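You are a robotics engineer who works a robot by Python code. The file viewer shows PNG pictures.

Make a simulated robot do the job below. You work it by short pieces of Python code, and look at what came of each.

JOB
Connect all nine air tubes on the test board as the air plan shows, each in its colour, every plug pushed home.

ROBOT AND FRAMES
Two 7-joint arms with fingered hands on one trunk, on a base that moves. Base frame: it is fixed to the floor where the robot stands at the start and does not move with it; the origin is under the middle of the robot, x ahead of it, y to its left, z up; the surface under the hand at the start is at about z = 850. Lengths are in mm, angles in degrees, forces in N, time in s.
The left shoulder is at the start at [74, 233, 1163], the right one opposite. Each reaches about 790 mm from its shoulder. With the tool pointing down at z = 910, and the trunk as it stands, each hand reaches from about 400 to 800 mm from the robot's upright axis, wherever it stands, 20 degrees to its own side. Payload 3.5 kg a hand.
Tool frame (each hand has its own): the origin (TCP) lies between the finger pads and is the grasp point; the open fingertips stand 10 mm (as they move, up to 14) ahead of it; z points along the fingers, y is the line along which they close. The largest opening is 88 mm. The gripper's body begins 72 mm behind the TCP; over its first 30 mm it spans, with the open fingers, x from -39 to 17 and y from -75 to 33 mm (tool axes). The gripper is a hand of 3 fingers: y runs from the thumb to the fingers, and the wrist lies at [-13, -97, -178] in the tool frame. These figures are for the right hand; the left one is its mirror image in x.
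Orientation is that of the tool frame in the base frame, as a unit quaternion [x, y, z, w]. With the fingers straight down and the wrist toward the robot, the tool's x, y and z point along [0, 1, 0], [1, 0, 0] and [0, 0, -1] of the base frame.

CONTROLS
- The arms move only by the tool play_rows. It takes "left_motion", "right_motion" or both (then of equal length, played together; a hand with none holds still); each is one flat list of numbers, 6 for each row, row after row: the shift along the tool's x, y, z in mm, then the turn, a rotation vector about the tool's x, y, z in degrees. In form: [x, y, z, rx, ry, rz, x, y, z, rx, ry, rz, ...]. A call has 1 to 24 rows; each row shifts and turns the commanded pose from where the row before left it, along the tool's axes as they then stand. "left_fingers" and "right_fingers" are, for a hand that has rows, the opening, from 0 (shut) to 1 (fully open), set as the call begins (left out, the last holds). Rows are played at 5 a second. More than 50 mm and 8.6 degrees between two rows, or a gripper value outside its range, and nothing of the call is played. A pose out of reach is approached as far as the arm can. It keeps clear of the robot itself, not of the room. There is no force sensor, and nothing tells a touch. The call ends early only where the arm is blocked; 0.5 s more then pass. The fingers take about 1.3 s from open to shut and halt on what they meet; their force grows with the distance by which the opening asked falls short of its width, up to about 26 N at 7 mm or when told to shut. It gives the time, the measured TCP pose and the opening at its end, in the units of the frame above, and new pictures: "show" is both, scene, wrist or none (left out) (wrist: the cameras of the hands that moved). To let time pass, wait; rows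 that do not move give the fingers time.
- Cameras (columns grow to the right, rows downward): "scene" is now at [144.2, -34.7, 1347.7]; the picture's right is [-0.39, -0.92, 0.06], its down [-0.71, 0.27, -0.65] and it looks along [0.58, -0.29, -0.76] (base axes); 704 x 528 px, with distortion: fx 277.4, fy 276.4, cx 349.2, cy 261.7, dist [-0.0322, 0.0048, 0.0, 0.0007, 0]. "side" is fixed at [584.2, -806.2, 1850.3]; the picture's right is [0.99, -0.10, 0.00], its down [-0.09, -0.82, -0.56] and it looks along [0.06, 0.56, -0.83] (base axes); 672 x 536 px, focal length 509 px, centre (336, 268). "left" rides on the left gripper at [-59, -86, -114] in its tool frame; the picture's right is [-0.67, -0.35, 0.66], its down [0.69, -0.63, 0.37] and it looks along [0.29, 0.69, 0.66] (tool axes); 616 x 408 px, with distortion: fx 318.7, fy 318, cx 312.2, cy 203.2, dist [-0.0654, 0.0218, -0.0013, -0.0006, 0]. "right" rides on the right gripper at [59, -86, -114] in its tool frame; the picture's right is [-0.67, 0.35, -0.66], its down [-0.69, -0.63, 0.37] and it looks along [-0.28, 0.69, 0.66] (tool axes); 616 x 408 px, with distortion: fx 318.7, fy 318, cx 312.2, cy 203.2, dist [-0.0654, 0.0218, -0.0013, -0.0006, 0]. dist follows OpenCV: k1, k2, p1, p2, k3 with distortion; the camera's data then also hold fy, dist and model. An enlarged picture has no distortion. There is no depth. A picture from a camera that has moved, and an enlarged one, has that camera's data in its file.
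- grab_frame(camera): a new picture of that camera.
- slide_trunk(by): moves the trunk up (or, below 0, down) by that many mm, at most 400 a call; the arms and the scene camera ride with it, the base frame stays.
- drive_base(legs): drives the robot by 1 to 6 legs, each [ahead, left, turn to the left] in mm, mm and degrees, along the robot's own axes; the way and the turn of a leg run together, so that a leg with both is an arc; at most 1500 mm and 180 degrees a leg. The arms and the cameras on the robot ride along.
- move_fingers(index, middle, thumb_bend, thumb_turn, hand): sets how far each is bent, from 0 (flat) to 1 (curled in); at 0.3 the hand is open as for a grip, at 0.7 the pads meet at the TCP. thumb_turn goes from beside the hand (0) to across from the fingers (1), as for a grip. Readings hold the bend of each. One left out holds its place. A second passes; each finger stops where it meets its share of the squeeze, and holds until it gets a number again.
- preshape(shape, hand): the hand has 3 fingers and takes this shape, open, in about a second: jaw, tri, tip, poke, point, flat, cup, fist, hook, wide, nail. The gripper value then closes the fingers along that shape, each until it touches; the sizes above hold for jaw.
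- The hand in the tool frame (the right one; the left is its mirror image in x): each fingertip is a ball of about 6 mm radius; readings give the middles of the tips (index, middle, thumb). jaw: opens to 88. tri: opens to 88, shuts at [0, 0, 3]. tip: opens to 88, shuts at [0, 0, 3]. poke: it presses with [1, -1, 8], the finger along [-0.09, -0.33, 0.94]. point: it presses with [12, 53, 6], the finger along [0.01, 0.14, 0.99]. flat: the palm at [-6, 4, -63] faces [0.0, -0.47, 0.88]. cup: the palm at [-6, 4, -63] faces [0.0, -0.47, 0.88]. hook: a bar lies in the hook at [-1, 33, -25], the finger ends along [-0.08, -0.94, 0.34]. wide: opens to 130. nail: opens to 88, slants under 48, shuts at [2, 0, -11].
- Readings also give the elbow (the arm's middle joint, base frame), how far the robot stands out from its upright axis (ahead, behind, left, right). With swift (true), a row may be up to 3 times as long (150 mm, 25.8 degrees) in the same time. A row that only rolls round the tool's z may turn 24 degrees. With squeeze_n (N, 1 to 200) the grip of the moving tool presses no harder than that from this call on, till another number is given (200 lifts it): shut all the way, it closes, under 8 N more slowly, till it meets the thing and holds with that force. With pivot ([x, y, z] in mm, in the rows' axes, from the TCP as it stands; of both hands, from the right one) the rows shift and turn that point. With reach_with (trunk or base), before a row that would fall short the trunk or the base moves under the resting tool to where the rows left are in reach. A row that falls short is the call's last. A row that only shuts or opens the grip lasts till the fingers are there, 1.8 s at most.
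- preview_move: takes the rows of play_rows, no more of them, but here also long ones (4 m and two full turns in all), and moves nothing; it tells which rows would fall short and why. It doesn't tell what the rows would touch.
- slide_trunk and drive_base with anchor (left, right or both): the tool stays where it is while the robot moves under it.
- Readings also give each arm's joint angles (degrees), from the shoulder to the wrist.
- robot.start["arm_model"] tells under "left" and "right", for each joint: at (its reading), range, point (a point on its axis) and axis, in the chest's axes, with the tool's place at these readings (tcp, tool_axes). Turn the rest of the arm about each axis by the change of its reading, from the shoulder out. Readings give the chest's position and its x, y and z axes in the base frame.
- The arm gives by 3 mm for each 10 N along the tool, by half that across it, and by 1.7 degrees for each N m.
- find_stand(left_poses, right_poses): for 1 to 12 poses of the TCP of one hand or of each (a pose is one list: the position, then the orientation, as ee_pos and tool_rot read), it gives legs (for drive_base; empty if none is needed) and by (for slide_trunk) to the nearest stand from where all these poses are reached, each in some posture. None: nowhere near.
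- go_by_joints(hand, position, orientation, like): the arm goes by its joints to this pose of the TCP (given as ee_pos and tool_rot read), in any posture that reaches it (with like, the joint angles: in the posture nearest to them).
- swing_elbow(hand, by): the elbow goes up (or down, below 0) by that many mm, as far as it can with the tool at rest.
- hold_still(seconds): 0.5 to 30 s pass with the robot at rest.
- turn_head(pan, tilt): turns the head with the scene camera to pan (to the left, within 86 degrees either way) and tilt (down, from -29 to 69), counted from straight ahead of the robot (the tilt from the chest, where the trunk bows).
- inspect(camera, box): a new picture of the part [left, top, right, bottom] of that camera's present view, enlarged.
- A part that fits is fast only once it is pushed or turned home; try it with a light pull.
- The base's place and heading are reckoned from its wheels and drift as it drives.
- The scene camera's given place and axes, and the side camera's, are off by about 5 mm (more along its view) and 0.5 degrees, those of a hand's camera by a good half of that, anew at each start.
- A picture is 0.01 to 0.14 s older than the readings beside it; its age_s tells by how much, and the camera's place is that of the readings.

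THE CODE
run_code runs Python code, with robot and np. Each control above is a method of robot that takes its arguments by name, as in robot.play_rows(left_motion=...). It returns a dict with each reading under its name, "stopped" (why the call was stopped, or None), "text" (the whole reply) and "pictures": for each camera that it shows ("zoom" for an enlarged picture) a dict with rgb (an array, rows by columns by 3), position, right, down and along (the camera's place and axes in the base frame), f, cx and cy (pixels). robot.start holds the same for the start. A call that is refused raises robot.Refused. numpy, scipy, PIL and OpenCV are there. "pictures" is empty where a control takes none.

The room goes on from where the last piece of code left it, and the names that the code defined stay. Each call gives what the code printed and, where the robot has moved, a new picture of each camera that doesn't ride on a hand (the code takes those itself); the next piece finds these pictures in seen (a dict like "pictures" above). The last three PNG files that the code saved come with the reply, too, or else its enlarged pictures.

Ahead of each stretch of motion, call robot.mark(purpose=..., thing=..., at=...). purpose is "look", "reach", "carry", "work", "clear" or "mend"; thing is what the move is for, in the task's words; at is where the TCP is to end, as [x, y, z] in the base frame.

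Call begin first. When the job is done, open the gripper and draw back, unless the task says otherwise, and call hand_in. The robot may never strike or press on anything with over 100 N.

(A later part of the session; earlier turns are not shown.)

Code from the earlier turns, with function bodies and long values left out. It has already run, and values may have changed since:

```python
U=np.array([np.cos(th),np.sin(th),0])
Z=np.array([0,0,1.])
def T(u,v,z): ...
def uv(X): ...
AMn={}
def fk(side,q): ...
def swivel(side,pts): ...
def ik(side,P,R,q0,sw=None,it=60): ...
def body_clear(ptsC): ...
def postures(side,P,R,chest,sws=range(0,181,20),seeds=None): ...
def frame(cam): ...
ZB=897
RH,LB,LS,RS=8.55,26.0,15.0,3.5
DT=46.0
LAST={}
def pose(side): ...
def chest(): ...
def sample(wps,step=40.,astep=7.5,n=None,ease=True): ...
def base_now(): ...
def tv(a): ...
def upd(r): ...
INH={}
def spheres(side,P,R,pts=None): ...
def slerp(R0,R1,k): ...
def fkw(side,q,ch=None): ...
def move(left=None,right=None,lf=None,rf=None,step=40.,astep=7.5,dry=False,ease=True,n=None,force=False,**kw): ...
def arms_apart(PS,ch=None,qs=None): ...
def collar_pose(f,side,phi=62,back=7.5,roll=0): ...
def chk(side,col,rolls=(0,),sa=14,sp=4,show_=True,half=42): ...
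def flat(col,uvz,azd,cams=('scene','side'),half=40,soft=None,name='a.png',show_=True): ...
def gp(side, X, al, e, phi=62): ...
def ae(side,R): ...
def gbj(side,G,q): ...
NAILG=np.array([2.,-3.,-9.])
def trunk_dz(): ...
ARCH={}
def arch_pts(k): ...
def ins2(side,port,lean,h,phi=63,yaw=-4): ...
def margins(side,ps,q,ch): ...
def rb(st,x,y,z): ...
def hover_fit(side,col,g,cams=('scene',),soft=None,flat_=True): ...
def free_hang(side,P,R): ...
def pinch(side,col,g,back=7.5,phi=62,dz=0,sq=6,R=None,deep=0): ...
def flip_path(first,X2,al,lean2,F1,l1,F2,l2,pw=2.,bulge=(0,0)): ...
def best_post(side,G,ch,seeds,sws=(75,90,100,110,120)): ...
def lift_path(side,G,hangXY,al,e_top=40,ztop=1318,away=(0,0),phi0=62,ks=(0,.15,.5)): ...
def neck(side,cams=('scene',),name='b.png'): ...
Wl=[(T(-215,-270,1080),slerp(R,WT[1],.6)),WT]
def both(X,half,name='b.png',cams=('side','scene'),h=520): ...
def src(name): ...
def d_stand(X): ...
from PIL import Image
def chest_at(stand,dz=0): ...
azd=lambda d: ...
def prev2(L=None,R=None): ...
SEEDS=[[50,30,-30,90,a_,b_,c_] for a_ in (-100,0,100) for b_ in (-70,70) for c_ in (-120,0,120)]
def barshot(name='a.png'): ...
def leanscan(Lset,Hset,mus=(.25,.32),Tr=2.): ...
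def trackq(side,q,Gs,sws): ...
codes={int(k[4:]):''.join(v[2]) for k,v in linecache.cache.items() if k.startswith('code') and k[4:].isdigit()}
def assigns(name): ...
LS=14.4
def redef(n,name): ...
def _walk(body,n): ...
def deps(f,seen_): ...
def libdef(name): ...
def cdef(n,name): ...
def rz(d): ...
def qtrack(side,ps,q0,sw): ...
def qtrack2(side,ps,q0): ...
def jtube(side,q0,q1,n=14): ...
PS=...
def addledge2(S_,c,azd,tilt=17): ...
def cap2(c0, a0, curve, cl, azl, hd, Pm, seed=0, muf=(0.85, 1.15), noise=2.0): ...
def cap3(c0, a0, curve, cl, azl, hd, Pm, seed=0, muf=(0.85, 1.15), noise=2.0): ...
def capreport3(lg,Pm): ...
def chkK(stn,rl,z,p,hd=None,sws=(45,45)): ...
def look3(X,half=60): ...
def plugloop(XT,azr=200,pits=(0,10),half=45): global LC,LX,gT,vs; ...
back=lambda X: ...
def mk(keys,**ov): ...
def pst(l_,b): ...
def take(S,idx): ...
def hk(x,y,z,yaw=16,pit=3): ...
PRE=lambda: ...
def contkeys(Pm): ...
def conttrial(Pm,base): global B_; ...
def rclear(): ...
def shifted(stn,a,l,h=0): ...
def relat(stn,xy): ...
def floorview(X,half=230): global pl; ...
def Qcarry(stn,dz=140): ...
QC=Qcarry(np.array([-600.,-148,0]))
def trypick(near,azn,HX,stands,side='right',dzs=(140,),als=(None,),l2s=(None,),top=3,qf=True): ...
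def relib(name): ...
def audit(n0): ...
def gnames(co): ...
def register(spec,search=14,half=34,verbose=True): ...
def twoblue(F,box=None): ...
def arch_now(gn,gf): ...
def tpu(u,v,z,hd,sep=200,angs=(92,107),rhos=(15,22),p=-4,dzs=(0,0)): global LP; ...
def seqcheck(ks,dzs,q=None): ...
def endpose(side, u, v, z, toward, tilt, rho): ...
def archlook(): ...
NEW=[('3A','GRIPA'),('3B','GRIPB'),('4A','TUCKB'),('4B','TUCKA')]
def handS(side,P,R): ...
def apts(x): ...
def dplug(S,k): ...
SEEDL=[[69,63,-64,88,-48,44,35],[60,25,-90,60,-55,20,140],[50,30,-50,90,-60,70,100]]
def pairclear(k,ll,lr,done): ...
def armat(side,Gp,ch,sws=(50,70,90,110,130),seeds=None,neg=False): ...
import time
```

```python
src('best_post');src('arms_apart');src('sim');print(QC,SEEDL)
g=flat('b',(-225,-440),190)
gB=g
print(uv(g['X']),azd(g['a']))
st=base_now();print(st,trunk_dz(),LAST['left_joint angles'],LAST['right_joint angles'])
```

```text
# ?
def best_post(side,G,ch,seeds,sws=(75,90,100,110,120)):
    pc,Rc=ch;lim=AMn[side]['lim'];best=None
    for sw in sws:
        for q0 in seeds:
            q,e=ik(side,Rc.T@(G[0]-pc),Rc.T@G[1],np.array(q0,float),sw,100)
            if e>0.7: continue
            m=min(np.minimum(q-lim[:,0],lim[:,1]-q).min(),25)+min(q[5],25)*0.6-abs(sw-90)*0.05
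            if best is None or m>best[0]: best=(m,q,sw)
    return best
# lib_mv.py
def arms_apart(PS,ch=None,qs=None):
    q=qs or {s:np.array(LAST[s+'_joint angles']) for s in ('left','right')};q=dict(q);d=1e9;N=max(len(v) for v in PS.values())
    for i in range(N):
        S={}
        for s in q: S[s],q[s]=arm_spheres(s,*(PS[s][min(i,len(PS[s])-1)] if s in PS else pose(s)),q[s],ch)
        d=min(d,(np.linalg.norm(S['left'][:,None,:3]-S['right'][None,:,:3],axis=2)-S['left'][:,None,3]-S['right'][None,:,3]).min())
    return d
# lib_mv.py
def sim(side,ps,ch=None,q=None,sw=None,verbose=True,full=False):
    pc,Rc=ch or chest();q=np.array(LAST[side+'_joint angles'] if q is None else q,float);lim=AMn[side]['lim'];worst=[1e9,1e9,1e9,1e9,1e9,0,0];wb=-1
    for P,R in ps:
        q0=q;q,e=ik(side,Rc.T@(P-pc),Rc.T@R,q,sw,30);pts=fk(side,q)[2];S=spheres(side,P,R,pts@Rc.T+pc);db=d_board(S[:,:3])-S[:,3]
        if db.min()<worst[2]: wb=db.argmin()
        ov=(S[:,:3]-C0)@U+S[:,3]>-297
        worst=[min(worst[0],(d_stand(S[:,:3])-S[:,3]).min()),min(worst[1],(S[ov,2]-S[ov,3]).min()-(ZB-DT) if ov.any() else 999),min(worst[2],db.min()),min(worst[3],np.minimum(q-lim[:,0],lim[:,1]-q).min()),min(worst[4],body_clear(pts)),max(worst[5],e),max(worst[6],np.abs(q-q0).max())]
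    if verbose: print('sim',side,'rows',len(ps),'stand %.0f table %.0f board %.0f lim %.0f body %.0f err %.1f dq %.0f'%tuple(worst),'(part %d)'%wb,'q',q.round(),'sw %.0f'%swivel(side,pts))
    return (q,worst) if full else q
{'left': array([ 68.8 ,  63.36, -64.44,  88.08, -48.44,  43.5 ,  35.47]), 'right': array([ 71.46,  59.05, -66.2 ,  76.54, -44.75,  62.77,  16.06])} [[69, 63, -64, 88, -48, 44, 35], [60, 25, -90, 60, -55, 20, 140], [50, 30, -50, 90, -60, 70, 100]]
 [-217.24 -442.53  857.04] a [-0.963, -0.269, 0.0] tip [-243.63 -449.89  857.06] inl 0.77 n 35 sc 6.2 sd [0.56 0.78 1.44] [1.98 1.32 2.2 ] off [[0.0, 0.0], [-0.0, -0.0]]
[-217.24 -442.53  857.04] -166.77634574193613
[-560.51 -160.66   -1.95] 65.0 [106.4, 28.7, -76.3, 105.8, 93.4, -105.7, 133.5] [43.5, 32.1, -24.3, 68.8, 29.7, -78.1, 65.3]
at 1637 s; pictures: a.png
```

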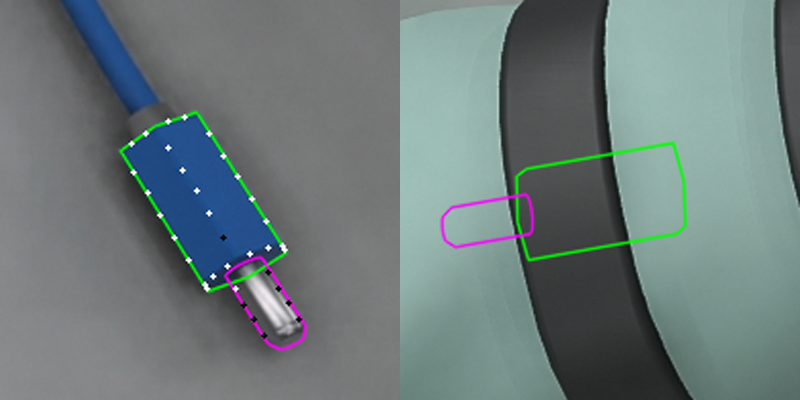

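```python
NEGSEED=[[88,15,-117,57,59,-87,82],[60,35,-60,90,15,-75,45],[100,30,-80,100,90,-100,130]]
def absm(side,ps,q,ch):
    m,q2=margins(side,ps,q,ch)
    if q2[5]<0: 
        # negative branch: recompute q6 range
        pc,Rc=ch;qq=np.array(q,float);v=[]
        for P,R in ps: qq,e=ik(side,Rc.T@(P-pc),Rc.T@R,qq,None,25);v.append(-qq[5])
        m['q6']=int(min(v));m['q6max']=int(max(v))
    return m,q2
def msc(m): return min(m['lim']*2.5+10,m['stand']*1.3,m['body']*0.5,100-m['err']*30,m['elb']*2,(128-m['q6max'])*3,m['q6']*2+30)
def lift2(G,H1,al1,H2,al2,e_top=39,ztop=1312,clear=28,away=(0,0)):
    LP=lift_path('right',G,H1,al1,e_top,ztop,away)
    top=lambda H,al,z:gp('right',np.r_[np.array(H)+42*np.array([np.cos(np.radians(al)),np.sin(np.radians(al))]),z],al,e_top)
    return LP[:4]+[top(H1,al1,ztop+clear),top(H2,al2,ztop+clear),top(H2,al2,ztop)]
t0=time.time()
g=gB
for stn in ((-620,-160,0),(-580,-160,0),(-660,-160,0)):
  for dz in (100,170):
    ch=chest_at(np.array(stn,float),dz);G=collar_pose(g,'right',62);bp=best_post('right',G,ch,[[60,25,-90,60,-55,20,140]])
    if bp is None: print(stn,dz,'no pick');continue
    m,q=margins('right',[G],bp[1],ch);print(stn,dz,'pick',m,q.round(),bp[2])
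    for H1,al1 in (((-60,-410),125),((-120,-400),135),((-120,-400),153)):
        LP=lift2(G,H1,al1,(-130,-240),150);m2,q2=margins('right',sample([G]+LP,45,10),q,ch);print('    ',H1,al1,m2,q2.round())
    for H2 in ((-130,-240),):
        for L2_ in (190,210,230):
            r=armat('left',gp('left',np.r_[H2,896.],L2_,-90,58),ch,neg=True,seeds=NEGSEED[:1],sws=(70,100,130));print('      L2',L2_,None if r is None else (round(r[0]),r[1].round().tolist(),r[2]))
print(time.time()-t0)
```

```text
(-620, -160, 0) 100 pick {'lim': 35, 'q6': 117, 'q6max': 117, 'stand': 272, 'body': 229, 'err': 0, 'elb': 37} [  56.   37.  -68.   37. -104.  117.   47.] 90
     (-60, -410) 125 {'lim': 8, 'q6': 98, 'q6max': 139, 'stand': 281, 'body': 238, 'err': 0, 'elb': 37} [ 75.  39. -32.  68. -79. 106. 163.]
     (-120, -400) 135 {'lim': 7, 'q6': 105, 'q6max': 136, 'stand': 281, 'body': 238, 'err': 0, 'elb': 43} [ 75.  39. -33.  68. -79. 105. 163.]
     (-120, -400) 153 {'lim': 8, 'q6': 106, 'q6max': 145, 'stand': 281, 'body': 238, 'err': 0, 'elb': 42} [ 75.  39. -32.  68. -79. 106. 163.]
      L2 190 (84, [71.0, 16.0, -102.0, 85.0, 6.0, -61.0, 56.0], {'lim': 39, 'stand': 104, 'body': 168, 'elb': 84, 'q6': 60, 'sw': 100})
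      L2 210 (77, [74.0, 6.0, -103.0, 77.0, 26.0, -84.0, 69.0], {'lim': 28, 'stand': 128, 'body': 154, 'elb': 76, 'q6': 83, 'sw': 100})
      L2 230 (53, [75.0, -6.0, -102.0, 61.0, 45.0, -99.0, 80.0], {'lim': 17, 'stand': 158, 'body': 129, 'elb': 60, 'q6': 98, 'sw': 100})
(-620, -160, 0) 170 no pick
(-580, -160, 0) 100 pick {'lim': 55, 'q6': 109, 'q6max': 109, 'stand': 268, 'body': 251, 'err': 0, 'elb': 58} [  50.   46.  -66.   58. -101.  109.   60.] 90
     (-60, -410) 125 {'lim': 0, 'q6': 90, 'q6max': 126, 'stand': 275, 'body': 257, 'err': 2, 'elb': 60} [ 73.  46. -37.  82. -68.  94. 171.]
     (-120, -400) 135 {'lim': 0, 'q6': 94, 'q6max': 125, 'stand': 275, 'body': 258, 'err': 1, 'elb': 62} [ 73.  47. -37.  82. -68.  94. 171.]
     (-120, -400) 153 {'lim': 0, 'q6': 94, 'q6max': 133, 'stand': 275, 'body': 258, 'err': 1, 'elb': 62} [ 73.  47. -37.  82. -68.  94. 171.]
      L2 190 (72, [71.0, 16.0, -104.0, 92.0, 9.0, -71.0, 61.0], {'lim': 39, 'stand': 81, 'body': 145, 'elb': 92, 'q6': 70, 'sw': 100})
      L2 210 (65, [74.0, 6.0, -105.0, 85.0, 30.0, -94.0, 76.0], {'lim': 28, 'stand': 96, 'body': 130, 'elb': 84, 'q6': 93, 'sw': 100})
      L2 230 (54, [75.0, -5.0, -104.0, 70.0, 50.0, -109.0, 88.0], {'lim': 17, 'stand': 125, 'body': 131, 'elb': 69, 'q6': 109, 'sw': 100})
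(-580, -160, 0) 170 pick {'lim': 14, 'q6': 114, 'q6max': 114, 'stand': 272, 'body': 186, 'err': 0, 'elb': 16} [  51.   25.  -68.   16. -106.  114.   36.] 90
     (-60, -410) 125 {'lim': 4, 'q6': 93, 'q6max': 130, 'stand': 281, 'body': 209, 'err': 0, 'elb': 32} [ 61.  39. -31.  81. -81.  99. 166.]
     (-120, -400) 135 {'lim': 4, 'q6': 99, 'q6max': 128, 'stand': 281, 'body': 210, 'err': 0, 'elb': 33} [ 61.  39. -31.  81. -80.  99. 165.]
     (-120, -400) 153 {'lim': 5, 'q6': 99, 'q6max': 135, 'stand': 281, 'body': 209, 'err': 0, 'elb': 33} [ 61.  39. -31.  81. -81.  99. 166.]
      L2 190 (68, [63.0, 9.0, -110.0, 75.0, -2.0, -61.0, 66.0], {'lim': 31, 'stand': 116, 'body': 137, 'elb': 74, 'q6': 61, 'sw': 100})
      L2 210 (60, [65.0, -2.0, -112.0, 66.0, 21.0, -81.0, 77.0], {'lim': 21, 'stand': 148, 'body': 120, 'elb': 65, 'q6': 81, 'sw': 100})
      L2 230 (32, [52.0, -12.0, -91.0, 47.0, 16.0, -92.0, 70.0], {'lim': 10, 'stand': 181, 'body': 65, 'elb': 47, 'q6': 92, 'sw': 70})
(-660, -160, 0) 100 no pick
(-660, -160, 0) 170 no pick
4.67430305480957
at 1637 s; pictures: none, as the robot has not moved
```

```python
def plan2(g,stn,dz,H,al,L2_,fl=(585,125,1215,235),fr=(585,-125,1212,236),sw=100,pw=1.8,bulge=(-20,0),away=(0,0),verbose=False,lift=None):
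    stn=np.array(stn,float);hd=stn[2];ch=chest_at(stn,dz);G=collar_pose(g,'right',62);bp=best_post('right',G,ch,[[60,25,-90,60,-55,20,140]],sws=(90,105))
    if bp is None: return None
    M={};M['pick'],q=margins('right',[G],bp[1],ch);X2=np.r_[H,896.];G2=gp('left',X2,L2_,-90,58)
    r=armat('left',G2,ch,neg=True,seeds=NEGSEED[:1],sws=(sw,))
    if r is None: return None
    M['second'],q2=absm('left',[G2],r[1],ch)
    LP=lift(G) if lift else lift_path('right',G,H,al,39,1312,away);M['lift'],q1=margins('right',sample([G]+LP,50,11),q,ch)
    W=flip_path('right',X2,al,L2_,rb(stn,*fr[:3]),fr[3]+hd,rb(stn,*fl[:3]),fl[3]+hd,pw=pw,bulge=bulge)
    S0={'right':LP[-1],'left':G2};N=max(len(sample([S0[k]]+W[k],50,11)) for k in W);PS={k:sample([S0[k]]+W[k],50,11,N) for k in W}
    M['flipR'],qa=margins('right',PS['right'],q1,ch);M['flipL'],qb=absm('left',PS['left'],q2,ch);ap=arms_apart(PS,ch,{'right':q1,'left':q2})
    out=dict(G=G,LP=LP,G2=G2,W=W,M=M,qp=bp[1],q2=q2,q1=q1,qa=qa,qb=qb,apart=ap,sc=min(min(msc(m) for m in M.values()),ap*1.5))
    if verbose:
        for k in M: print('  ',k,M[k])
        print('   q pick',bp[1].round(),'top',q1.round(),'second',q2.round(),'end',qa.round(),qb.round(),'apart %.0f'%ap)
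    return out
t0=time.time();res=[]
for stn,dz in (((-560,-160,-2),65),((-560,-160,-2),110),((-590,-160,-2),90)):
  for H in ((-130,-400),(-100,-400)):
    for al_,L2_ in ((135,180),(150,180),(140,200)):
        r=plan2(g,stn,dz,H,al_,L2_)
        if r: print(stn,dz,H,al_,L2_,round(r['sc']),'apart %.0f'%r['apart'],{k:tuple(m.values()) for k,m in r['M'].items() if k!='pick'})
        else: print(stn,dz,H,al_,L2_,None)
print(time.time()-t0)
```

```text
(-560, -160, -2) 65 (-130, -400) 135 180 3 apart 61 {'second': (20, 62, 62, 88, 139, 0, 75), 'lift': (0, 91, 122, 244, 276, 0, 78), 'flipR': (1, 91, 107, 313, 214, 0, 58), 'flipL': (20, 68, 127, 50, 106, 0, 77)}
(-560, -160, -2) 65 (-130, -400) 150 180 3 apart 78 {'second': (20, 62, 62, 88, 139, 0, 75), 'lift': (18, 109, 127, 244, 276, 0, 77), 'flipR': (18, 95, 116, 314, 247, 0, 58), 'flipL': (20, 68, 127, 50, 106, 0, 77)}
(-560, -160, -2) 65 (-130, -400) 140 200 -12 apart 54 {'second': (8, 82, 82, 141, 112, 0, 62), 'lift': (6, 98, 123, 244, 276, 0, 77), 'flipR': (6, 92, 110, 313, 226, 0, 58), 'flipL': (9, 87, 132, 58, 106, 0, 65)}
(-560, -160, -2) 65 (-100, -400) 135 180 12 apart 61 {'second': (20, 55, 55, 87, 142, 0, 69), 'lift': (4, 95, 123, 244, 276, 0, 77), 'flipR': (4, 91, 109, 317, 229, 0, 58), 'flipL': (20, 61, 124, 52, 132, 0, 72)}
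(-560, -160, -2) 65 (-100, -400) 150 180 -3 apart 79 {'second': (20, 55, 55, 87, 142, 0, 69), 'lift': (24, 109, 129, 244, 276, 0, 70), 'flipR': (24, 95, 120, 319, 256, 0, 58), 'flipL': (20, 61, 124, 52, 132, 0, 72)}
(-560, -160, -2) 65 (-100, -400) 140 200 0 apart 54 {'second': (8, 75, 75, 140, 112, 0, 56), 'lift': (10, 102, 125, 244, 276, 0, 77), 'flipR': (10, 93, 112, 318, 240, 0, 58), 'flipL': (9, 80, 128, 59, 115, 0, 59)}
(-560, -160, -2) 110 (-130, -400) 135 180 15 apart 61 {'second': (14, 53, 53, 132, 119, 0, 61), 'lift': (4, 93, 123, 276, 253, 0, 63), 'flipR': (4, 89, 104, 333, 224, 0, 52), 'flipL': (15, 59, 118, 85, 117, 0, 65)}
(-560, -160, -2) 110 (-130, -400) 150 180 0 apart 78 {'second': (14, 53, 53, 132, 119, 0, 61), 'lift': (23, 109, 128, 276, 253, 0, 63), 'flipR': (22, 93, 115, 335, 246, 0, 52), 'flipL': (15, 59, 118, 85, 117, 0, 65)}
(-560, -160, -2) 110 (-130, -400) 140 200 12 apart 54 {'second': (2, 69, 69, 188, 80, 0, 46), 'lift': (10, 100, 124, 276, 253, 0, 63), 'flipR': (10, 90, 106, 334, 231, 0, 52), 'flipL': (3, 75, 122, 97, 88, 0, 50)}
(-560, -160, -2) 110 (-100, -400) 135 180 12 apart 61 {'second': (13, 45, 45, 135, 116, 0, 54), 'lift': (8, 97, 124, 276, 253, 0, 63), 'flipR': (8, 89, 105, 337, 236, 0, 52), 'flipL': (14, 51, 116, 87, 121, 0, 58)}
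(-560, -160, -2) 110 (-100, -400) 150 180 -9 apart 79 {'second': (13, 45, 45, 135, 116, 0, 54), 'lift': (29, 109, 131, 276, 253, 0, 63), 'flipR': (28, 93, 120, 339, 249, 0, 52), 'flipL': (14, 52, 116, 86, 121, 0, 58)}
(-560, -160, -2) 110 (-100, -400) 140 200 None
(-590, -160, -2) 90 (-130, -400) 135 180 0 apart 61 {'second': (16, 50, 50, 135, 129, 0, 61), 'lift': (6, 98, 128, 277, 254, 0, 59), 'flipR': (6, 91, 108, 328, 237, 0, 55), 'flipL': (17, 56, 119, 96, 133, 0, 65)}
(-590, -160, -2) 90 (-130, -400) 150 180 -18 apart 79 {'second': (16, 50, 50, 135, 129, 0, 61), 'lift': (26, 114, 134, 277, 254, 0, 59), 'flipR': (26, 95, 121, 330, 252, 0, 55), 'flipL': (17, 56, 119, 96, 133, 0, 65)}
(-590, -160, -2) 90 (-130, -400) 140 200 -3 apart 54 {'second': (4, 67, 67, 188, 94, 0, 47), 'lift': (12, 104, 129, 277, 254, 0, 59), 'flipR': (12, 93, 111, 329, 247, 0, 55), 'flipL': (6, 73, 122, 104, 100, 0, 51)}
(-590, -160, -2) 90 (-100, -400) 135 180 -3 apart 62 {'second': (15, 42, 42, 139, 126, 0, 53), 'lift': (11, 101, 129, 278, 254, 0, 59), 'flipR': (11, 92, 109, 332, 249, 0, 55), 'flipL': (17, 49, 118, 98, 131, 0, 58)}
(-590, -160, -2) 90 (-100, -400) 150 180 -27 apart 79 {'second': (15, 42, 42, 139, 126, 0, 53), 'lift': (27, 114, 137, 277, 253, 0, 57), 'flipR': (32, 96, 127, 335, 252, 0, 55), 'flipL': (17, 49, 118, 98, 131, 0, 58)}
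(-590, -160, -2) 90 (-100, -400) 140 200 -12 apart 54 {'second': (2, 58, 58, 198, 85, 0, 36), 'lift': (18, 108, 132, 277, 253, 0, 58), 'flipR': (18, 93, 113, 333, 253, 0, 55), 'flipL': (4, 65, 120, 104, 94, 0, 42)}
6.14140510559082
at 1637 s; pictures: none, as the robot has not moved
```

```python
DZ=110;HX=(-130,-400);al=146;L2=180
PL=plan2(g,st,DZ,HX,al,L2,verbose=True)
ch=chest_at(st,DZ)
G=PL['G'];HV=(G[0]+Z*130,G[1]);qH,e=ik('right',ch[1].T@(HV[0]-ch[0]),ch[1].T@HV[1],PL['qp'],95,100);print(qH.round(),e)
P,R=pose('right');UP=(P+Z*200-U*30,R);qU,e=ik('right',ch[1].T@(UP[0]-ch[0]),ch[1].T@UP[1],np.array(LAST['right_joint angles']),None,100);print(qU.round(),e)
def jpath(side,q0,q1,ch,n=10):
    for k in np.linspace(0,1,n+1):
        q=np.array(q0,float)*(1-k)+np.array(q1,float)*k;P,R=fkw(side,q,ch);pts=fk(side,q)[2];S=spheres(side,P,R,pts@ch[1].T+ch[0])
        print(uv(P).round(),'low %.0f'%((S[:,2]-S[:,3]).min()-849),'tubes',min((np.linalg.norm(S[:,None,:3]-arch_pts(k_)[None],axis=2).min(1)-S[:,3]-3).min() for k_ in ARCH).round(),'elbow',uv(pts[3]@ch[1].T+ch[0]).round())
jpath('right',qU,qH,ch)
WL0=gp('left',(-270,-190,1090),L2+10,-90,58)
ql,e=ik('left',ch[1].T@(pose('left')[0]+Z*45-ch[0]),ch[1].T@pose('left')[1],np.array(LAST['left_joint angles']),None,100)
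m,qw=absm('left',sample([(pose('left')[0]+Z*45,pose('left')[1]),WL0],30,7),ql,ch);print(m,qw.round(),swivel('left',fk('left',qw)[2]))
G2=PL['G2'];WT=(G2[0]-G2[1][:,2]*85+Z*10,G2[1]);m,q2=absm('left',sample([WL0,WT,G2],30,7),qw,ch);print(m,q2.round(),uv(WT[0]))
N=len(sample([G]+PL['LP'],40,9));print('apart',arms_apart({'right':sample([HV,G]+PL['LP'],40,9),'left':[WL0]},ch,{'right':qH,'left':qw}))
print(AMn['right']['lim'].tolist())
```

```text
pick {'lim': 56, 'q6': 108, 'q6max': 108, 'stand': 269, 'body': 245, 'err': 0, 'elb': 59}
   second {'lim': 14, 'q6': 53, 'q6max': 53, 'stand': 133, 'body': 119, 'err': 0, 'elb': 61}
   lift {'lim': 18, 'q6': 107, 'q6max': 127, 'stand': 276, 'body': 253, 'err': 0, 'elb': 63}
   flipR {'lim': 17, 'q6': 92, 'q6max': 110, 'stand': 334, 'body': 240, 'err': 0, 'elb': 52}
   flipL {'lim': 15, 'q6': 59, 'q6max': 118, 'stand': 85, 'body': 117, 'err': 0, 'elb': 65}
   q pick [  49.   45.  -67.   59. -101.  108.   61.] top [ 63.  63. -32.  81. -66. 111. 154.] second [  74.   -9. -105.   61.    9.  -53.   54.] end [ 72.  40. -37.  52. -84. 104.   4.] [  79.   38.  -60.   98.   56. -113.   45.] apart 74
[ 59.  60. -70.  80. -91. 110.  73.] 0.01196463227032695
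[  47.   35.  -15.   83.   45. -105.   66.] 0.0028923010995539856
[  42. -517. 1073.] low 217 tubes 437.0 elbow [-317. -542. 1121.]
[  89. -505. 1108.] low 226 tubes 429.0 elbow [-316. -549. 1130.]
[ 123. -479. 1149.] low 236 tubes 420.0 elbow [-315. -557. 1140.]
[ 138. -436. 1184.] low 245 tubes 408.0 elbow [-315. -564. 1149.]
[ 130. -381. 1199.] low 254 tubes 398.0 elbow [-316. -572. 1158.]
[ 100. -327. 1185.] low 263 tubes 394.0 elbow [-317. -579. 1167.]
[  52. -290. 1142.] low 249 tubes 335.0 elbow [-319. -587. 1176.]
[  -8. -285. 1084.] low 214 tubes 301.0 elbow [-322. -594. 1185.]
[ -74. -314. 1026.] low 165 tubes 318.0 elbow [-325. -601. 1195.]
[-141. -369.  988.] low 134 tubes 373.0 elbow [-329. -609. 1204.]
[-201. -435.  978.] low 130 tubes 437.0 elbow [-334. -616. 1213.]
{'lim': 0, 'q6': 102, 'q6max': 122, 'stand': 200, 'body': -18, 'err': 2, 'elb': 103} [ 105.   20. -106.  144.   59. -122.  102.] 118.56560038301126
{'lim': 2, 'q6': 52, 'q6max': 120, 'stand': 182, 'body': -18, 'err': 0, 'elb': 61} [  89.  -16. -125.   61.   19.  -53.   77.] [-193.39 -403.    947.97]
apart 167.65443534429158
[[-66.0, 170.0], [-23.0, 147.0], [-147.0, 147.0], [2.0, 144.0], [-164.0, 164.0], [-164.0, 164.0], [-172.0, 172.0]]
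at 1637 s; pictures: none, as the robot has not moved
```

```python
def Sq(side,q,ch):
    P,R=fkw(side,q,ch);return spheres(side,P,R,fk(side,q)[2]@ch[1].T+ch[0])
def sdist(A,B): return (np.linalg.norm(A[:,None,:3]-B[None,:,:3],axis=2)-A[:,3:4]-B[None,:,3]).min()
L0=(pose('left')[0]+Z*45,pose('left')[1]);print(ae('left',L0[1]),L0[1].round(2).tolist(),uv(L0[0]))
for X,ln in (((-140,-170,1130),175),((-150,-190,1090),175),((-160,-200,1060),170),((-130,-150,1120),180)):
    WL0=gp('left',X,ln,-90,58)
    m,qw=absm('left',sample([L0,WL0],30,7),ql,ch);SL=Sq('left',qw,ch)
    d1=min(sdist(SL,Sq('right',qU*(1-k)+qH*k,ch)) for k in np.linspace(0,1,11))
    d2=arms_apart({'right':sample([HV,G]+PL['LP'],40,9),'left':[WL0]},ch,{'right':qH,'left':qw})
    m2,q2=absm('left',sample([WL0,WT,G2],30,7),qw,ch)
    print(X,ln,m,qw.round(),'gbj %.0f lift %.0f'%(d1,d2),m2,q2.round(),'sw %.0f'%swivel('left',fk('left',q2)[2]))
```

```text
(np.float64(-94.74055381705723), np.float64(-24.00886389668161), np.float64(6.577157768796389)) [[0.13, 0.99, 0.11], [0.99, -0.12, -0.08], [-0.07, 0.11, -0.99]] [-112.73 -260.55 1169.4 ]
(-140, -170, 1130) 175 {'lim': 12, 'q6': 56, 'q6max': 102, 'stand': 152, 'body': 126, 'err': 0, 'elb': 102} [ 95.  53. -96. 132.  27. -57.  44.] gbj 114 lift 148 {'lim': 12, 'q6': 53, 'q6max': 82, 'stand': 112, 'body': 72, 'err': 0, 'elb': 61} [  77.  -10. -109.   61.   11.  -53.   59.] sw 106
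(-150, -190, 1090) 175 {'lim': 14, 'q6': 62, 'q6max': 101, 'stand': 148, 'body': 120, 'err': 0, 'elb': 102} [  95.   45. -103.  130.   20.  -62.   54.] gbj 89 lift 130 {'lim': 12, 'q6': 53, 'q6max': 81, 'stand': 119, 'body': 72, 'err': 0, 'elb': 61} [  79.  -11. -112.   61.   13.  -53.   62.] sw 110
(-160, -200, 1060) 170 {'lim': 16, 'q6': 58, 'q6max': 101, 'stand': 134, 'body': 118, 'err': 0, 'elb': 102} [  94.   42. -108.  128.   10.  -58.   57.] gbj 88 lift 125 {'lim': 12, 'q6': 53, 'q6max': 78, 'stand': 119, 'body': 73, 'err': 0, 'elb': 61} [  79.  -11. -112.   61.   13.  -53.   62.] sw 111
(-130, -150, 1120) 180 {'lim': 11, 'q6': 60, 'q6max': 102, 'stand': 142, 'body': 129, 'err': 0, 'elb': 102} [ 93.  54. -97. 133.  26. -61.  47.] gbj 119 lift 166 {'lim': 12, 'q6': 53, 'q6max': 84, 'stand': 112, 'body': 71, 'err': 0, 'elb': 61} [  77.  -10. -110.   61.   12.  -53.   60.] sw 107
at 1637 s; pictures: none, as the robot has not moved
```

```python
WL0=gp('left',(-140,-170,1130),175,-90,58)
robot.mark(purpose='clear',thing='yellow tube laid on the bench',at=UP[0].tolist())
upd(robot.slide_trunk(by=DZ-trunk_dz()));print(trunk_dz())
print(prev2([WL0],[UP]))
move(left=[WL0],right=[UP],step=36)
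upd(robot.preshape(shape='nail',hand='right'));upd(robot.preshape(shape='nail',hand='left'))
g=flat('b',(-217,-442),195);gB=g
G=collar_pose(g,'right',62);HV=(G[0]+Z*130,G[1])
robot.mark(purpose='reach',thing='blue tube (3A - GRIP A), near plug',at=G[0].tolist())
try: gbj('right',HV,qH)
except robot.Refused as e: print('refused',e)
```

```text
110.0
every row is in reach
left t 1641.8 at [-131.42 -173.44 1127.8 ] miss [0.19 0.3  0.87] 0.35 deg grip 44.2 q [ 105   53 -105  135   23  -57   54] elbow [-247.  183. 1378.]
right t 1641.8 at [  40.72 -516.66 1074.5 ] miss [-1.03  0.37  1.5 ] 0.19 deg grip 38.9 q [  47   15   10   86   25 -110   47] elbow [-304. -459. 1071.]
 [-217.25 -442.64  857.08] a [-0.965, -0.261, 0.007] tip [-243.7  -449.79  857.28] inl 0.60 n 77 sc 7.1 sd [0.37 0.45 0.94] [0.92 0.52 1.24] off [[0.0, 0.0], [0.0, 0.1]]
right t 1647.4 at [-201.32 -435.53  978.6 ] q [ 59  62 -68  84 -90 109  76] elbow [-335. -628. 1212.]
at 1648 s; pictures: scene, side, a.png
```

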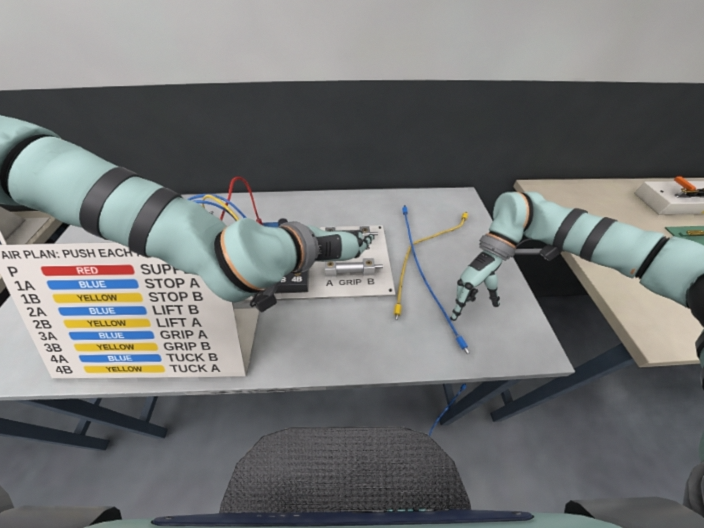

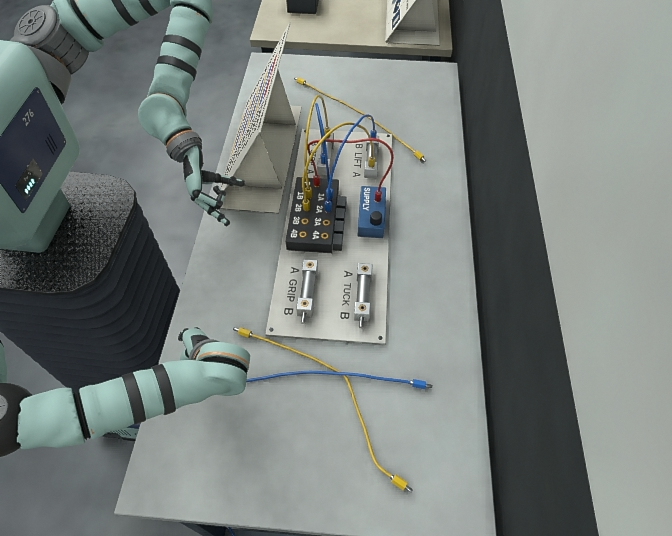

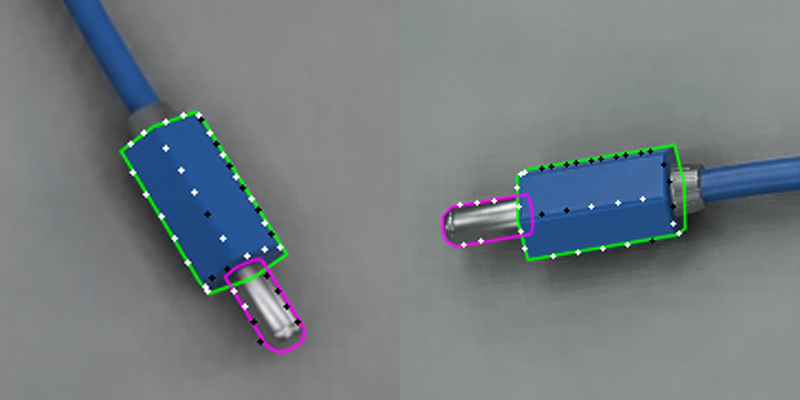

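```python
G=collar_pose(g,'right',63)
move(right=[(G[0]+Z*30,G[1])],rf=0.25,step=30)
g1=hover_fit('right','b',g,cams=('scene',));print(tv(g1['X']-g['X']),LAST['right_fingertips'],NAILG,LB,LS)
G=collar_pose(g1,'right',63);LP=lift_path('right',G,HX,al,39,1312,(0,0));print(prev2(None,[G]+LP))
```

```text
right t 1651.1 at [-198.36 -434.51  877.2 ] miss [ 2.19  0.42 -0.82] 0.17 deg grip 26.6 q [ 53  52 -72  71 -92 102  69] elbow [-328. -596. 1161.]
 [-217.26 -443.08  857.79] a [-0.966, -0.256, 0.02] tip [-243.74 -450.11  858.34] inl 0.73 n 70 sc 15.6 sd [0.19 0.32 0.59] [0.67 0.45 1.27] off [[0.0, 0.0], [-0.6, 0.4]]
[-0.02 -0.44  0.71] [[1.9, 17.5, -11.0], [-8.2, -3.0, -38.4], [0.4, -20.6, -12.0]] [ 2. -3. -9.] 26.0 14.4
every row is in reach
at 1654 s; pictures: scene, side, a.png
```

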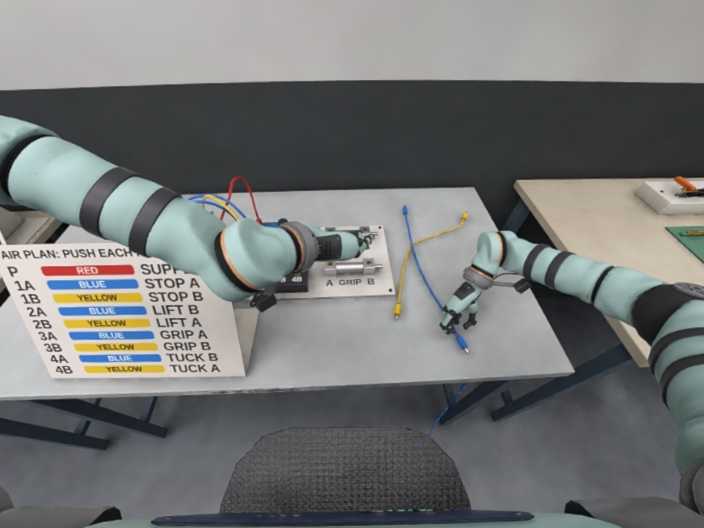

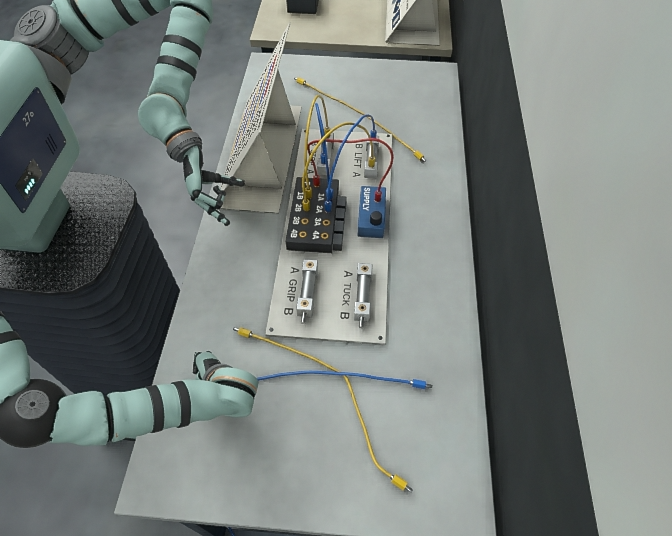

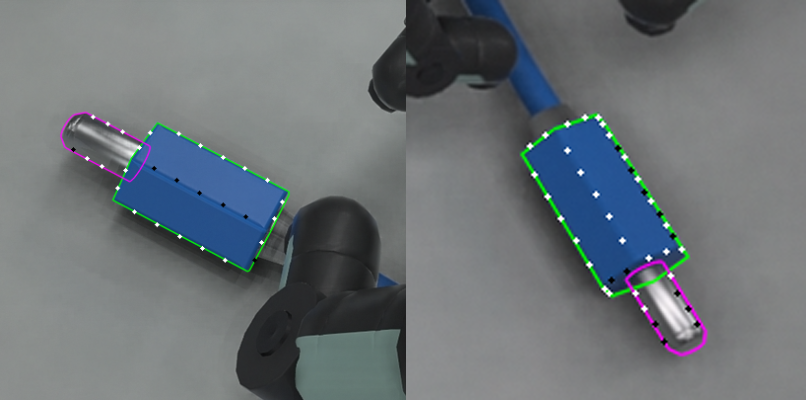

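```python
gR=pinch('right','b',g1,R=G[1],dz=-1.0,sq=6)
neck('right')
```

```text
right t 1657.4 at [-203.02 -435.5   848.3 ] miss [-2.39  0.16  0.8 ] 0.25 deg grip 22.4 q [ 52  49 -74  66 -92 101  66] elbow [-324. -588. 1140.]
[[2.9, 5.2, -10.3], [-7.5, -2.4, -43.2], [1.9, -10.4, -10.5]]
 [-219.76 -443.58  858.71] a [-0.943, -0.323, 0.079] tip [-245.6  -452.43  860.88] inl 0.85 n 34 sc 13.0 sd [0.17 0.76 1.08] [2.36 1.82 0.93] off [[0.0, 0.0]]
  centre [21.03 -3.41  0.  ] phi 66.5 yaw -3.8 off-flat 27 tips in plug [[-7.1, 2.5, -21.3], [8.5, 1.6, -21.2]] inl 0.85 n 34
  tube at [ 1.8 -2.  -8.4]
at 1663 s; pictures: scene, side, a.png, b.png
```

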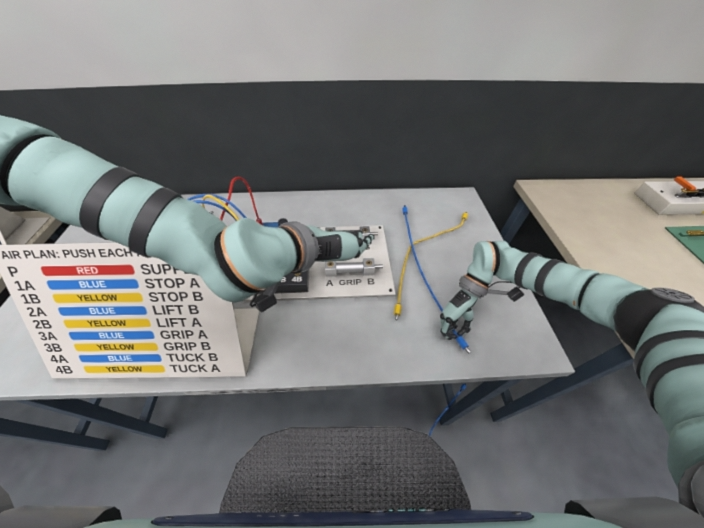

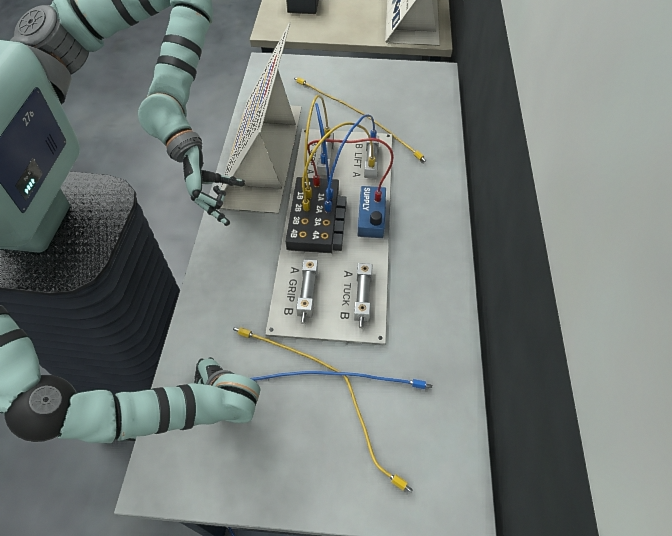

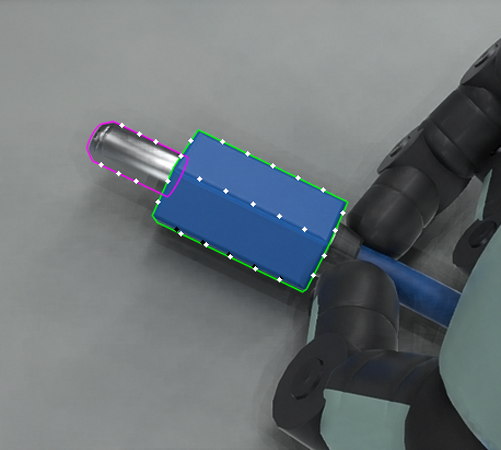

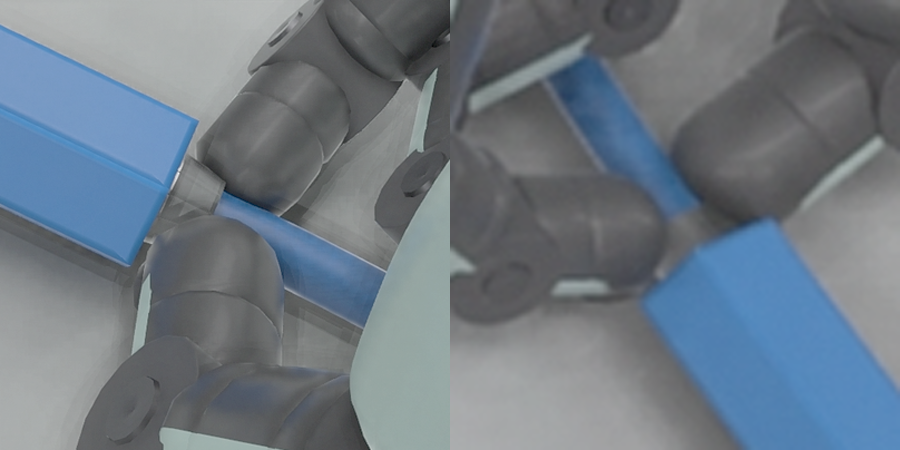

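```python
LP=lift_path('right',pose('right'),HX,al,39,1312,(0,0))
robot.mark(purpose='carry',thing='blue tube (3A - GRIP A)',at=LP[4][0].tolist())
def tubeat(s_): return (INH[s_][0]-INH[s_][1][:,2]*21).round(1)
move(right=LP[:1],step=9,squeeze_n=9);print(LAST['right_fingertips'])
gR=chk('right','b',rolls=(0,20,40));ta=tubeat('right');print('  tube at',ta)
if ta[2]<-5.5:
    move(right=LP[1:3],step=28);print(LAST['right_fingertips'])
    gR=chk('right','b',rolls=(0,20,40));print('  tube at',tubeat('right'))
neck('right')
```

```text
right t 1664.5 at [-202.52 -435.38  875.2 ] miss [-0.4  -1.1  -0.96] 0.05 deg grip 1.3 q [ 53  52 -72  70 -94 104  68] elbow [-327. -593. 1154.]
[[2.9, 5.2, -10.3], [-8.1, -3.4, -45.9], [1.9, -10.4, -10.5]]
 [-219.59 -443.8   885.07] a [-0.932, -0.35, 0.095] tip [-245.13 -453.37  887.67] inl 0.68 n 34 sc 9.1 sd [0.24 1.07 1.53] [0.53 3.92 1.27] off [[0.0, 0.0]]
  centre [21.11 -3.68  0.43] phi 66.4 yaw -5.5 off-flat 28 tips in plug [[-1.1, 7.2, -21.7], [6.3, -6.5, -21.2]] inl 0.68 n 34
  tube at [ 2.  -1.7 -7.9]
right t 1668.9 at [-189.35 -405.32 1073.9 ] miss [0.14 0.89 0.81] 0.27 deg grip 0.8 q [ 61  61 -63  77 -77 119 103] elbow [-325. -620. 1217.]
[[2.9, 3.8, -9.8], [-8.8, -1.4, -48.0], [0.9, -10.9, -11.4]]
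 [-200.56 -410.04 1095.16] a [-0.772, -0.028, 0.635] tip [-221.71 -410.79 1112.57] inl 0.97 n 31 sc 11.6 sd [0.76 1.46 1.55] [2.85 1.39 1.39] off [[0.0, 0.0]]
  centre [23.25 -6.55 -4.08] phi 75.8 yaw -9.0 off-flat -28 tips in plug [[4.1, 5.6, -22.5], [-2.8, -7.6, -22.5]] inl 0.97 n 31
  tube at [ 3.1 -3.3 -9.2]
at 1672 s; pictures: scene, side, a.png, b.png
```

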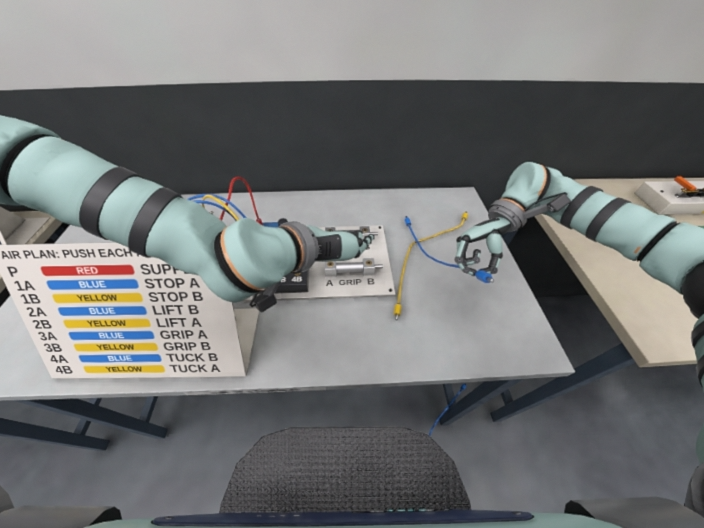

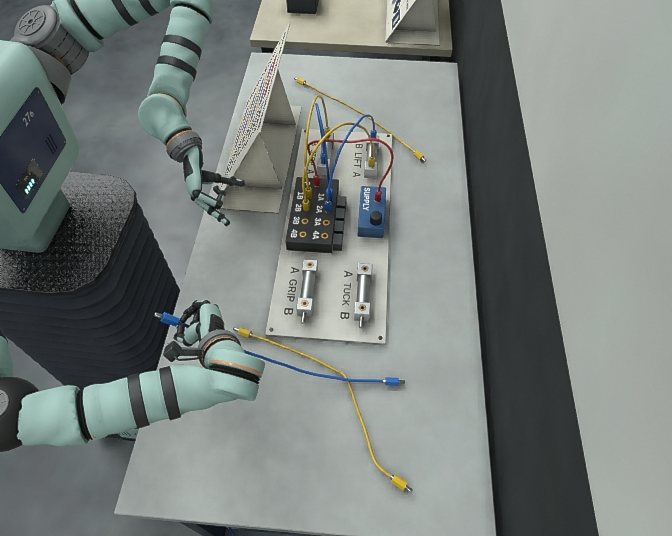

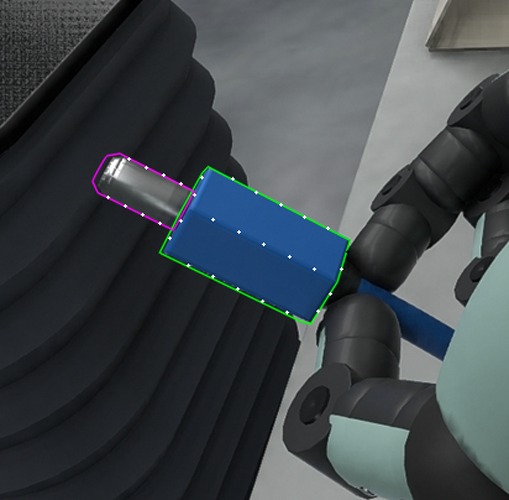

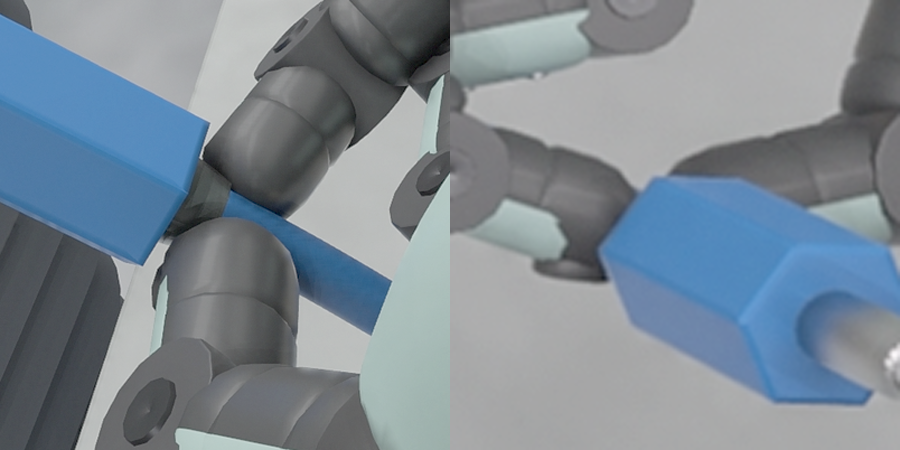

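```python
move(right=LP[3:4],step=24);print(LAST['right_fingertips'])
gR=chk('right','b',rolls=(0,20,40));print('  tube at',tubeat('right'))
both(T(40,-400,860),200)
tp=free_hang('right',*LP[4]);print('free tip',uv(tp),'vs table',tp[2]-(ZB-DT))
```

```text
right t 1676.7 at [-174.56 -382.79 1213.7 ] miss [ 1.4  -0.56 -0.43] 0.39 deg grip 0.8 q [ 59  72 -45  89 -57 100 143] elbow [-364. -655. 1246.]
[[2.6, 4.9, -10.1], [-7.7, -1.7, -46.3], [1.0, -9.4, -10.5]]
 [-183.74 -385.39 1236.93] a [-0.615, 0.206, 0.761] tip [-200.59 -379.74 1257.78] inl 0.97 n 31 sc 8.8 sd [0.34 1.89 1.4 ] [2.76 1.34 2.04] off [[0.0, 0.0]]
  centre [23.55 -7.16 -4.99] phi 77.4 yaw -9.8 off-flat 27 tips in plug [[4.9, 6.6, -23.3], [-3.0, -5.4, -22.5]] inl 0.97 n 31
  tube at [ 3.3 -3.6 -9.5]
free tip [-129.47 -388.25  834.79] vs table -14.573120494725572
at 1680 s; pictures: scene, side, a.png, b.png
```

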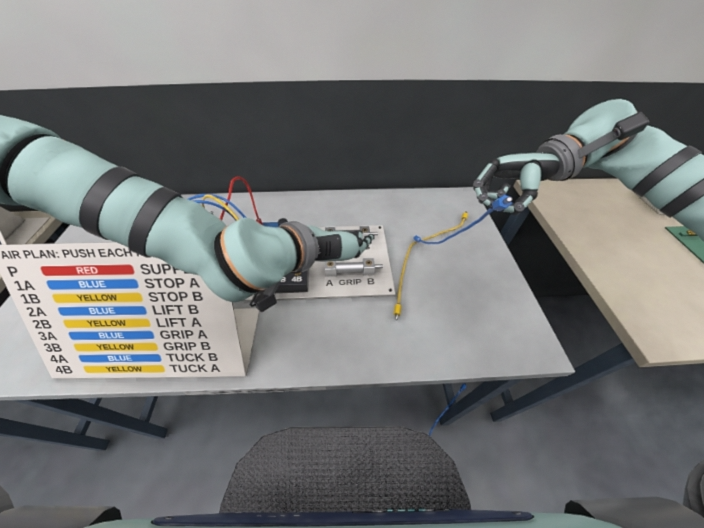

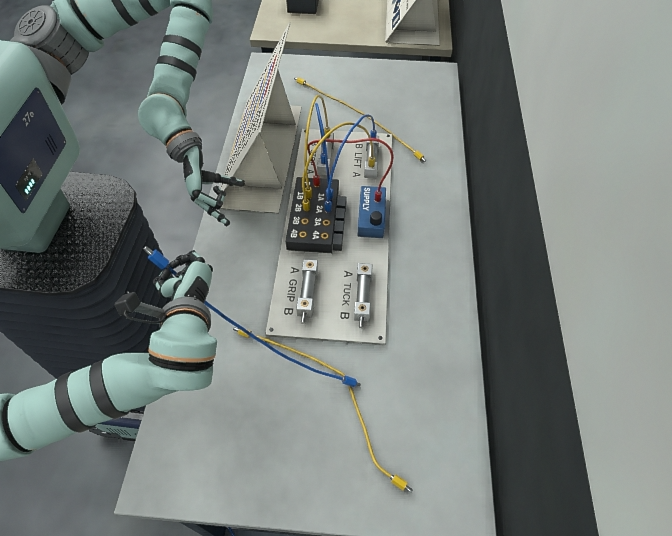

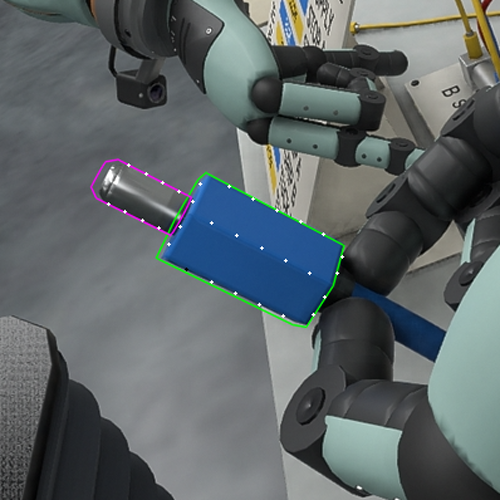

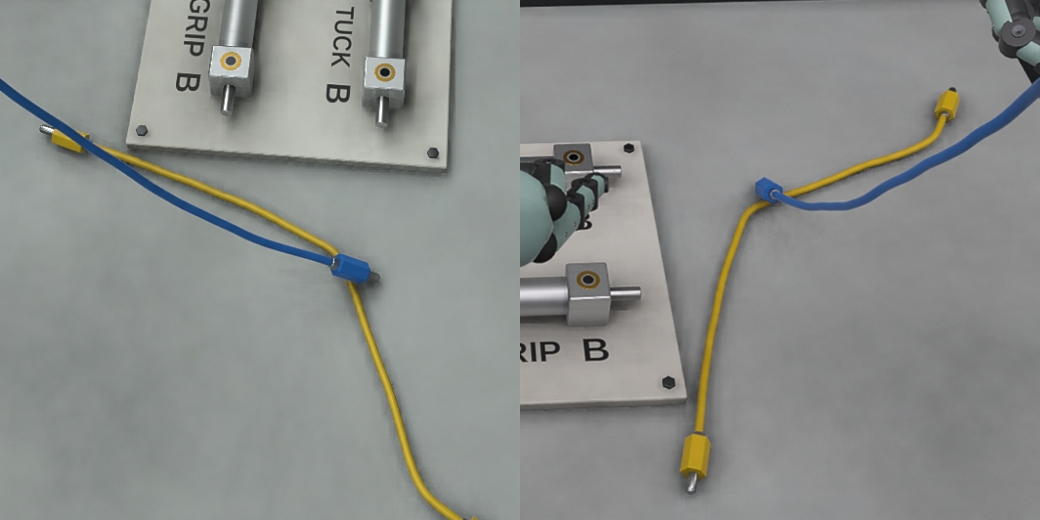

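```python
HX=(-150,-402);LP=lift_path('right',pose('right'),HX,al,39,1312,(0,0))
tp=free_hang('right',*LP[4]);TOP=(LP[4][0]+Z*((ZB-DT)-6-tp[2]),LP[4][1]);print(uv(tp),uv(TOP[0]))
G2=gp('left',(-125,-395,896.),L2,-90,58);WT=(G2[0]-G2[1][:,2]*95+Z*25,G2[1]);print(uv(WT[0]))
print(prev2([WT],[(TOP[0]-Z*35,TOP[1]),(TOP[0]-Z*6,TOP[1])]))
move(right=[(TOP[0]-Z*35,TOP[1])],step=11);print(LAST['right_fingertips'])
P,R=pose('left');Wl=[(T(-185,-290,1030),slerp(R,WT[1],.5)),WT]
PS=move(right=[(TOP[0]-Z*6,TOP[1])],left=Wl,dry=True,step=28);print(absm('left',PS['left'],LAST['left_joint angles'],chest()))
both(T(-20,-390,870),200)
```

```text
[-149.47 -390.25  834.79] [-189.36 -371.83 1315.22]
[-196.87 -398.    968.27]
Traceback (most recent call last):
  File "code774", line 4, in <module>
    print(prev2([WT],[(TOP[0]-Z*35,TOP[1]),(TOP[0]-Z*6,TOP[1])]))
          ~~~~~^^^^^^^^^^^^^^^^^^^^^^^^^^^^^^^^^^^^^^^^^^^^^^^^^
  File "code512", line 10, in prev2
    a={s_+'_motion':rows_of(*pose(s_),W) for s_,W in (('left',L),('right',R)) if W};t=robot.preview_move(**a)['text'];return t.split('\n')[0][:400] if t.startswith('every') else '\n'.join(l[:300] for l in t.split('\n') if 'fingertips' not in l)
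                                                                                      ~~~~~~~~~~~~~~~~~~^^^^^
Refused: give rows for one hand, or as many for the one as for the other
at 1680 s; pictures: none, as the robot has not moved
```

```python
P,R=pose('left');Wl=[(T(-185,-290,1030),slerp(R,WT[1],.5)),WT]
print(prev2(Wl,[(TOP[0]-Z*35,TOP[1]),(TOP[0]-Z*6,TOP[1])]))
move(right=[(TOP[0]-Z*35,TOP[1])],step=11);print(LAST['right_fingertips'])
PS=move(right=[(TOP[0]-Z*6,TOP[1])],left=Wl,dry=True,step=28);print(absm('left',PS['left'],LAST['left_joint angles'],chest()))
both(T(-20,-390,870),200)
```

```text
every row is in reach
right t 1684.6 at [-190.04 -371.42 1279.8 ] miss [-0.66  0.44 -0.42] 0.38 deg grip 0.8 q [ 63  73 -42  92 -52 100 152] elbow [-362. -654. 1268.]
[[2.6, 4.9, -10.1], [-7.7, -1.7, -46.3], [1.0, -9.4, -10.5]]
sim left rows 12 stand 109 table 114 board 164 lim 9 body 63 err 0.0 dq 7 (part 14) q [  87.   -4. -103.   91.   28.  -80.   63.] sw 105
sim right rows 12 stand 355 table 380 board 414 lim 18 body 300 err 0.0 dq 1 (part 10) q [ 67.  73. -42.  89. -52. 102. 154.] sw 77
arms apart 182
({'lim': 9, 'q6': 60, 'q6max': 84, 'stand': 109, 'body': 63, 'err': 0, 'elb': 91}, array([  87.28,   -4.22, -102.63,   90.66,   28.44,  -80.35,   63.33]))
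at 1686 s; pictures: scene, side, b.png
```

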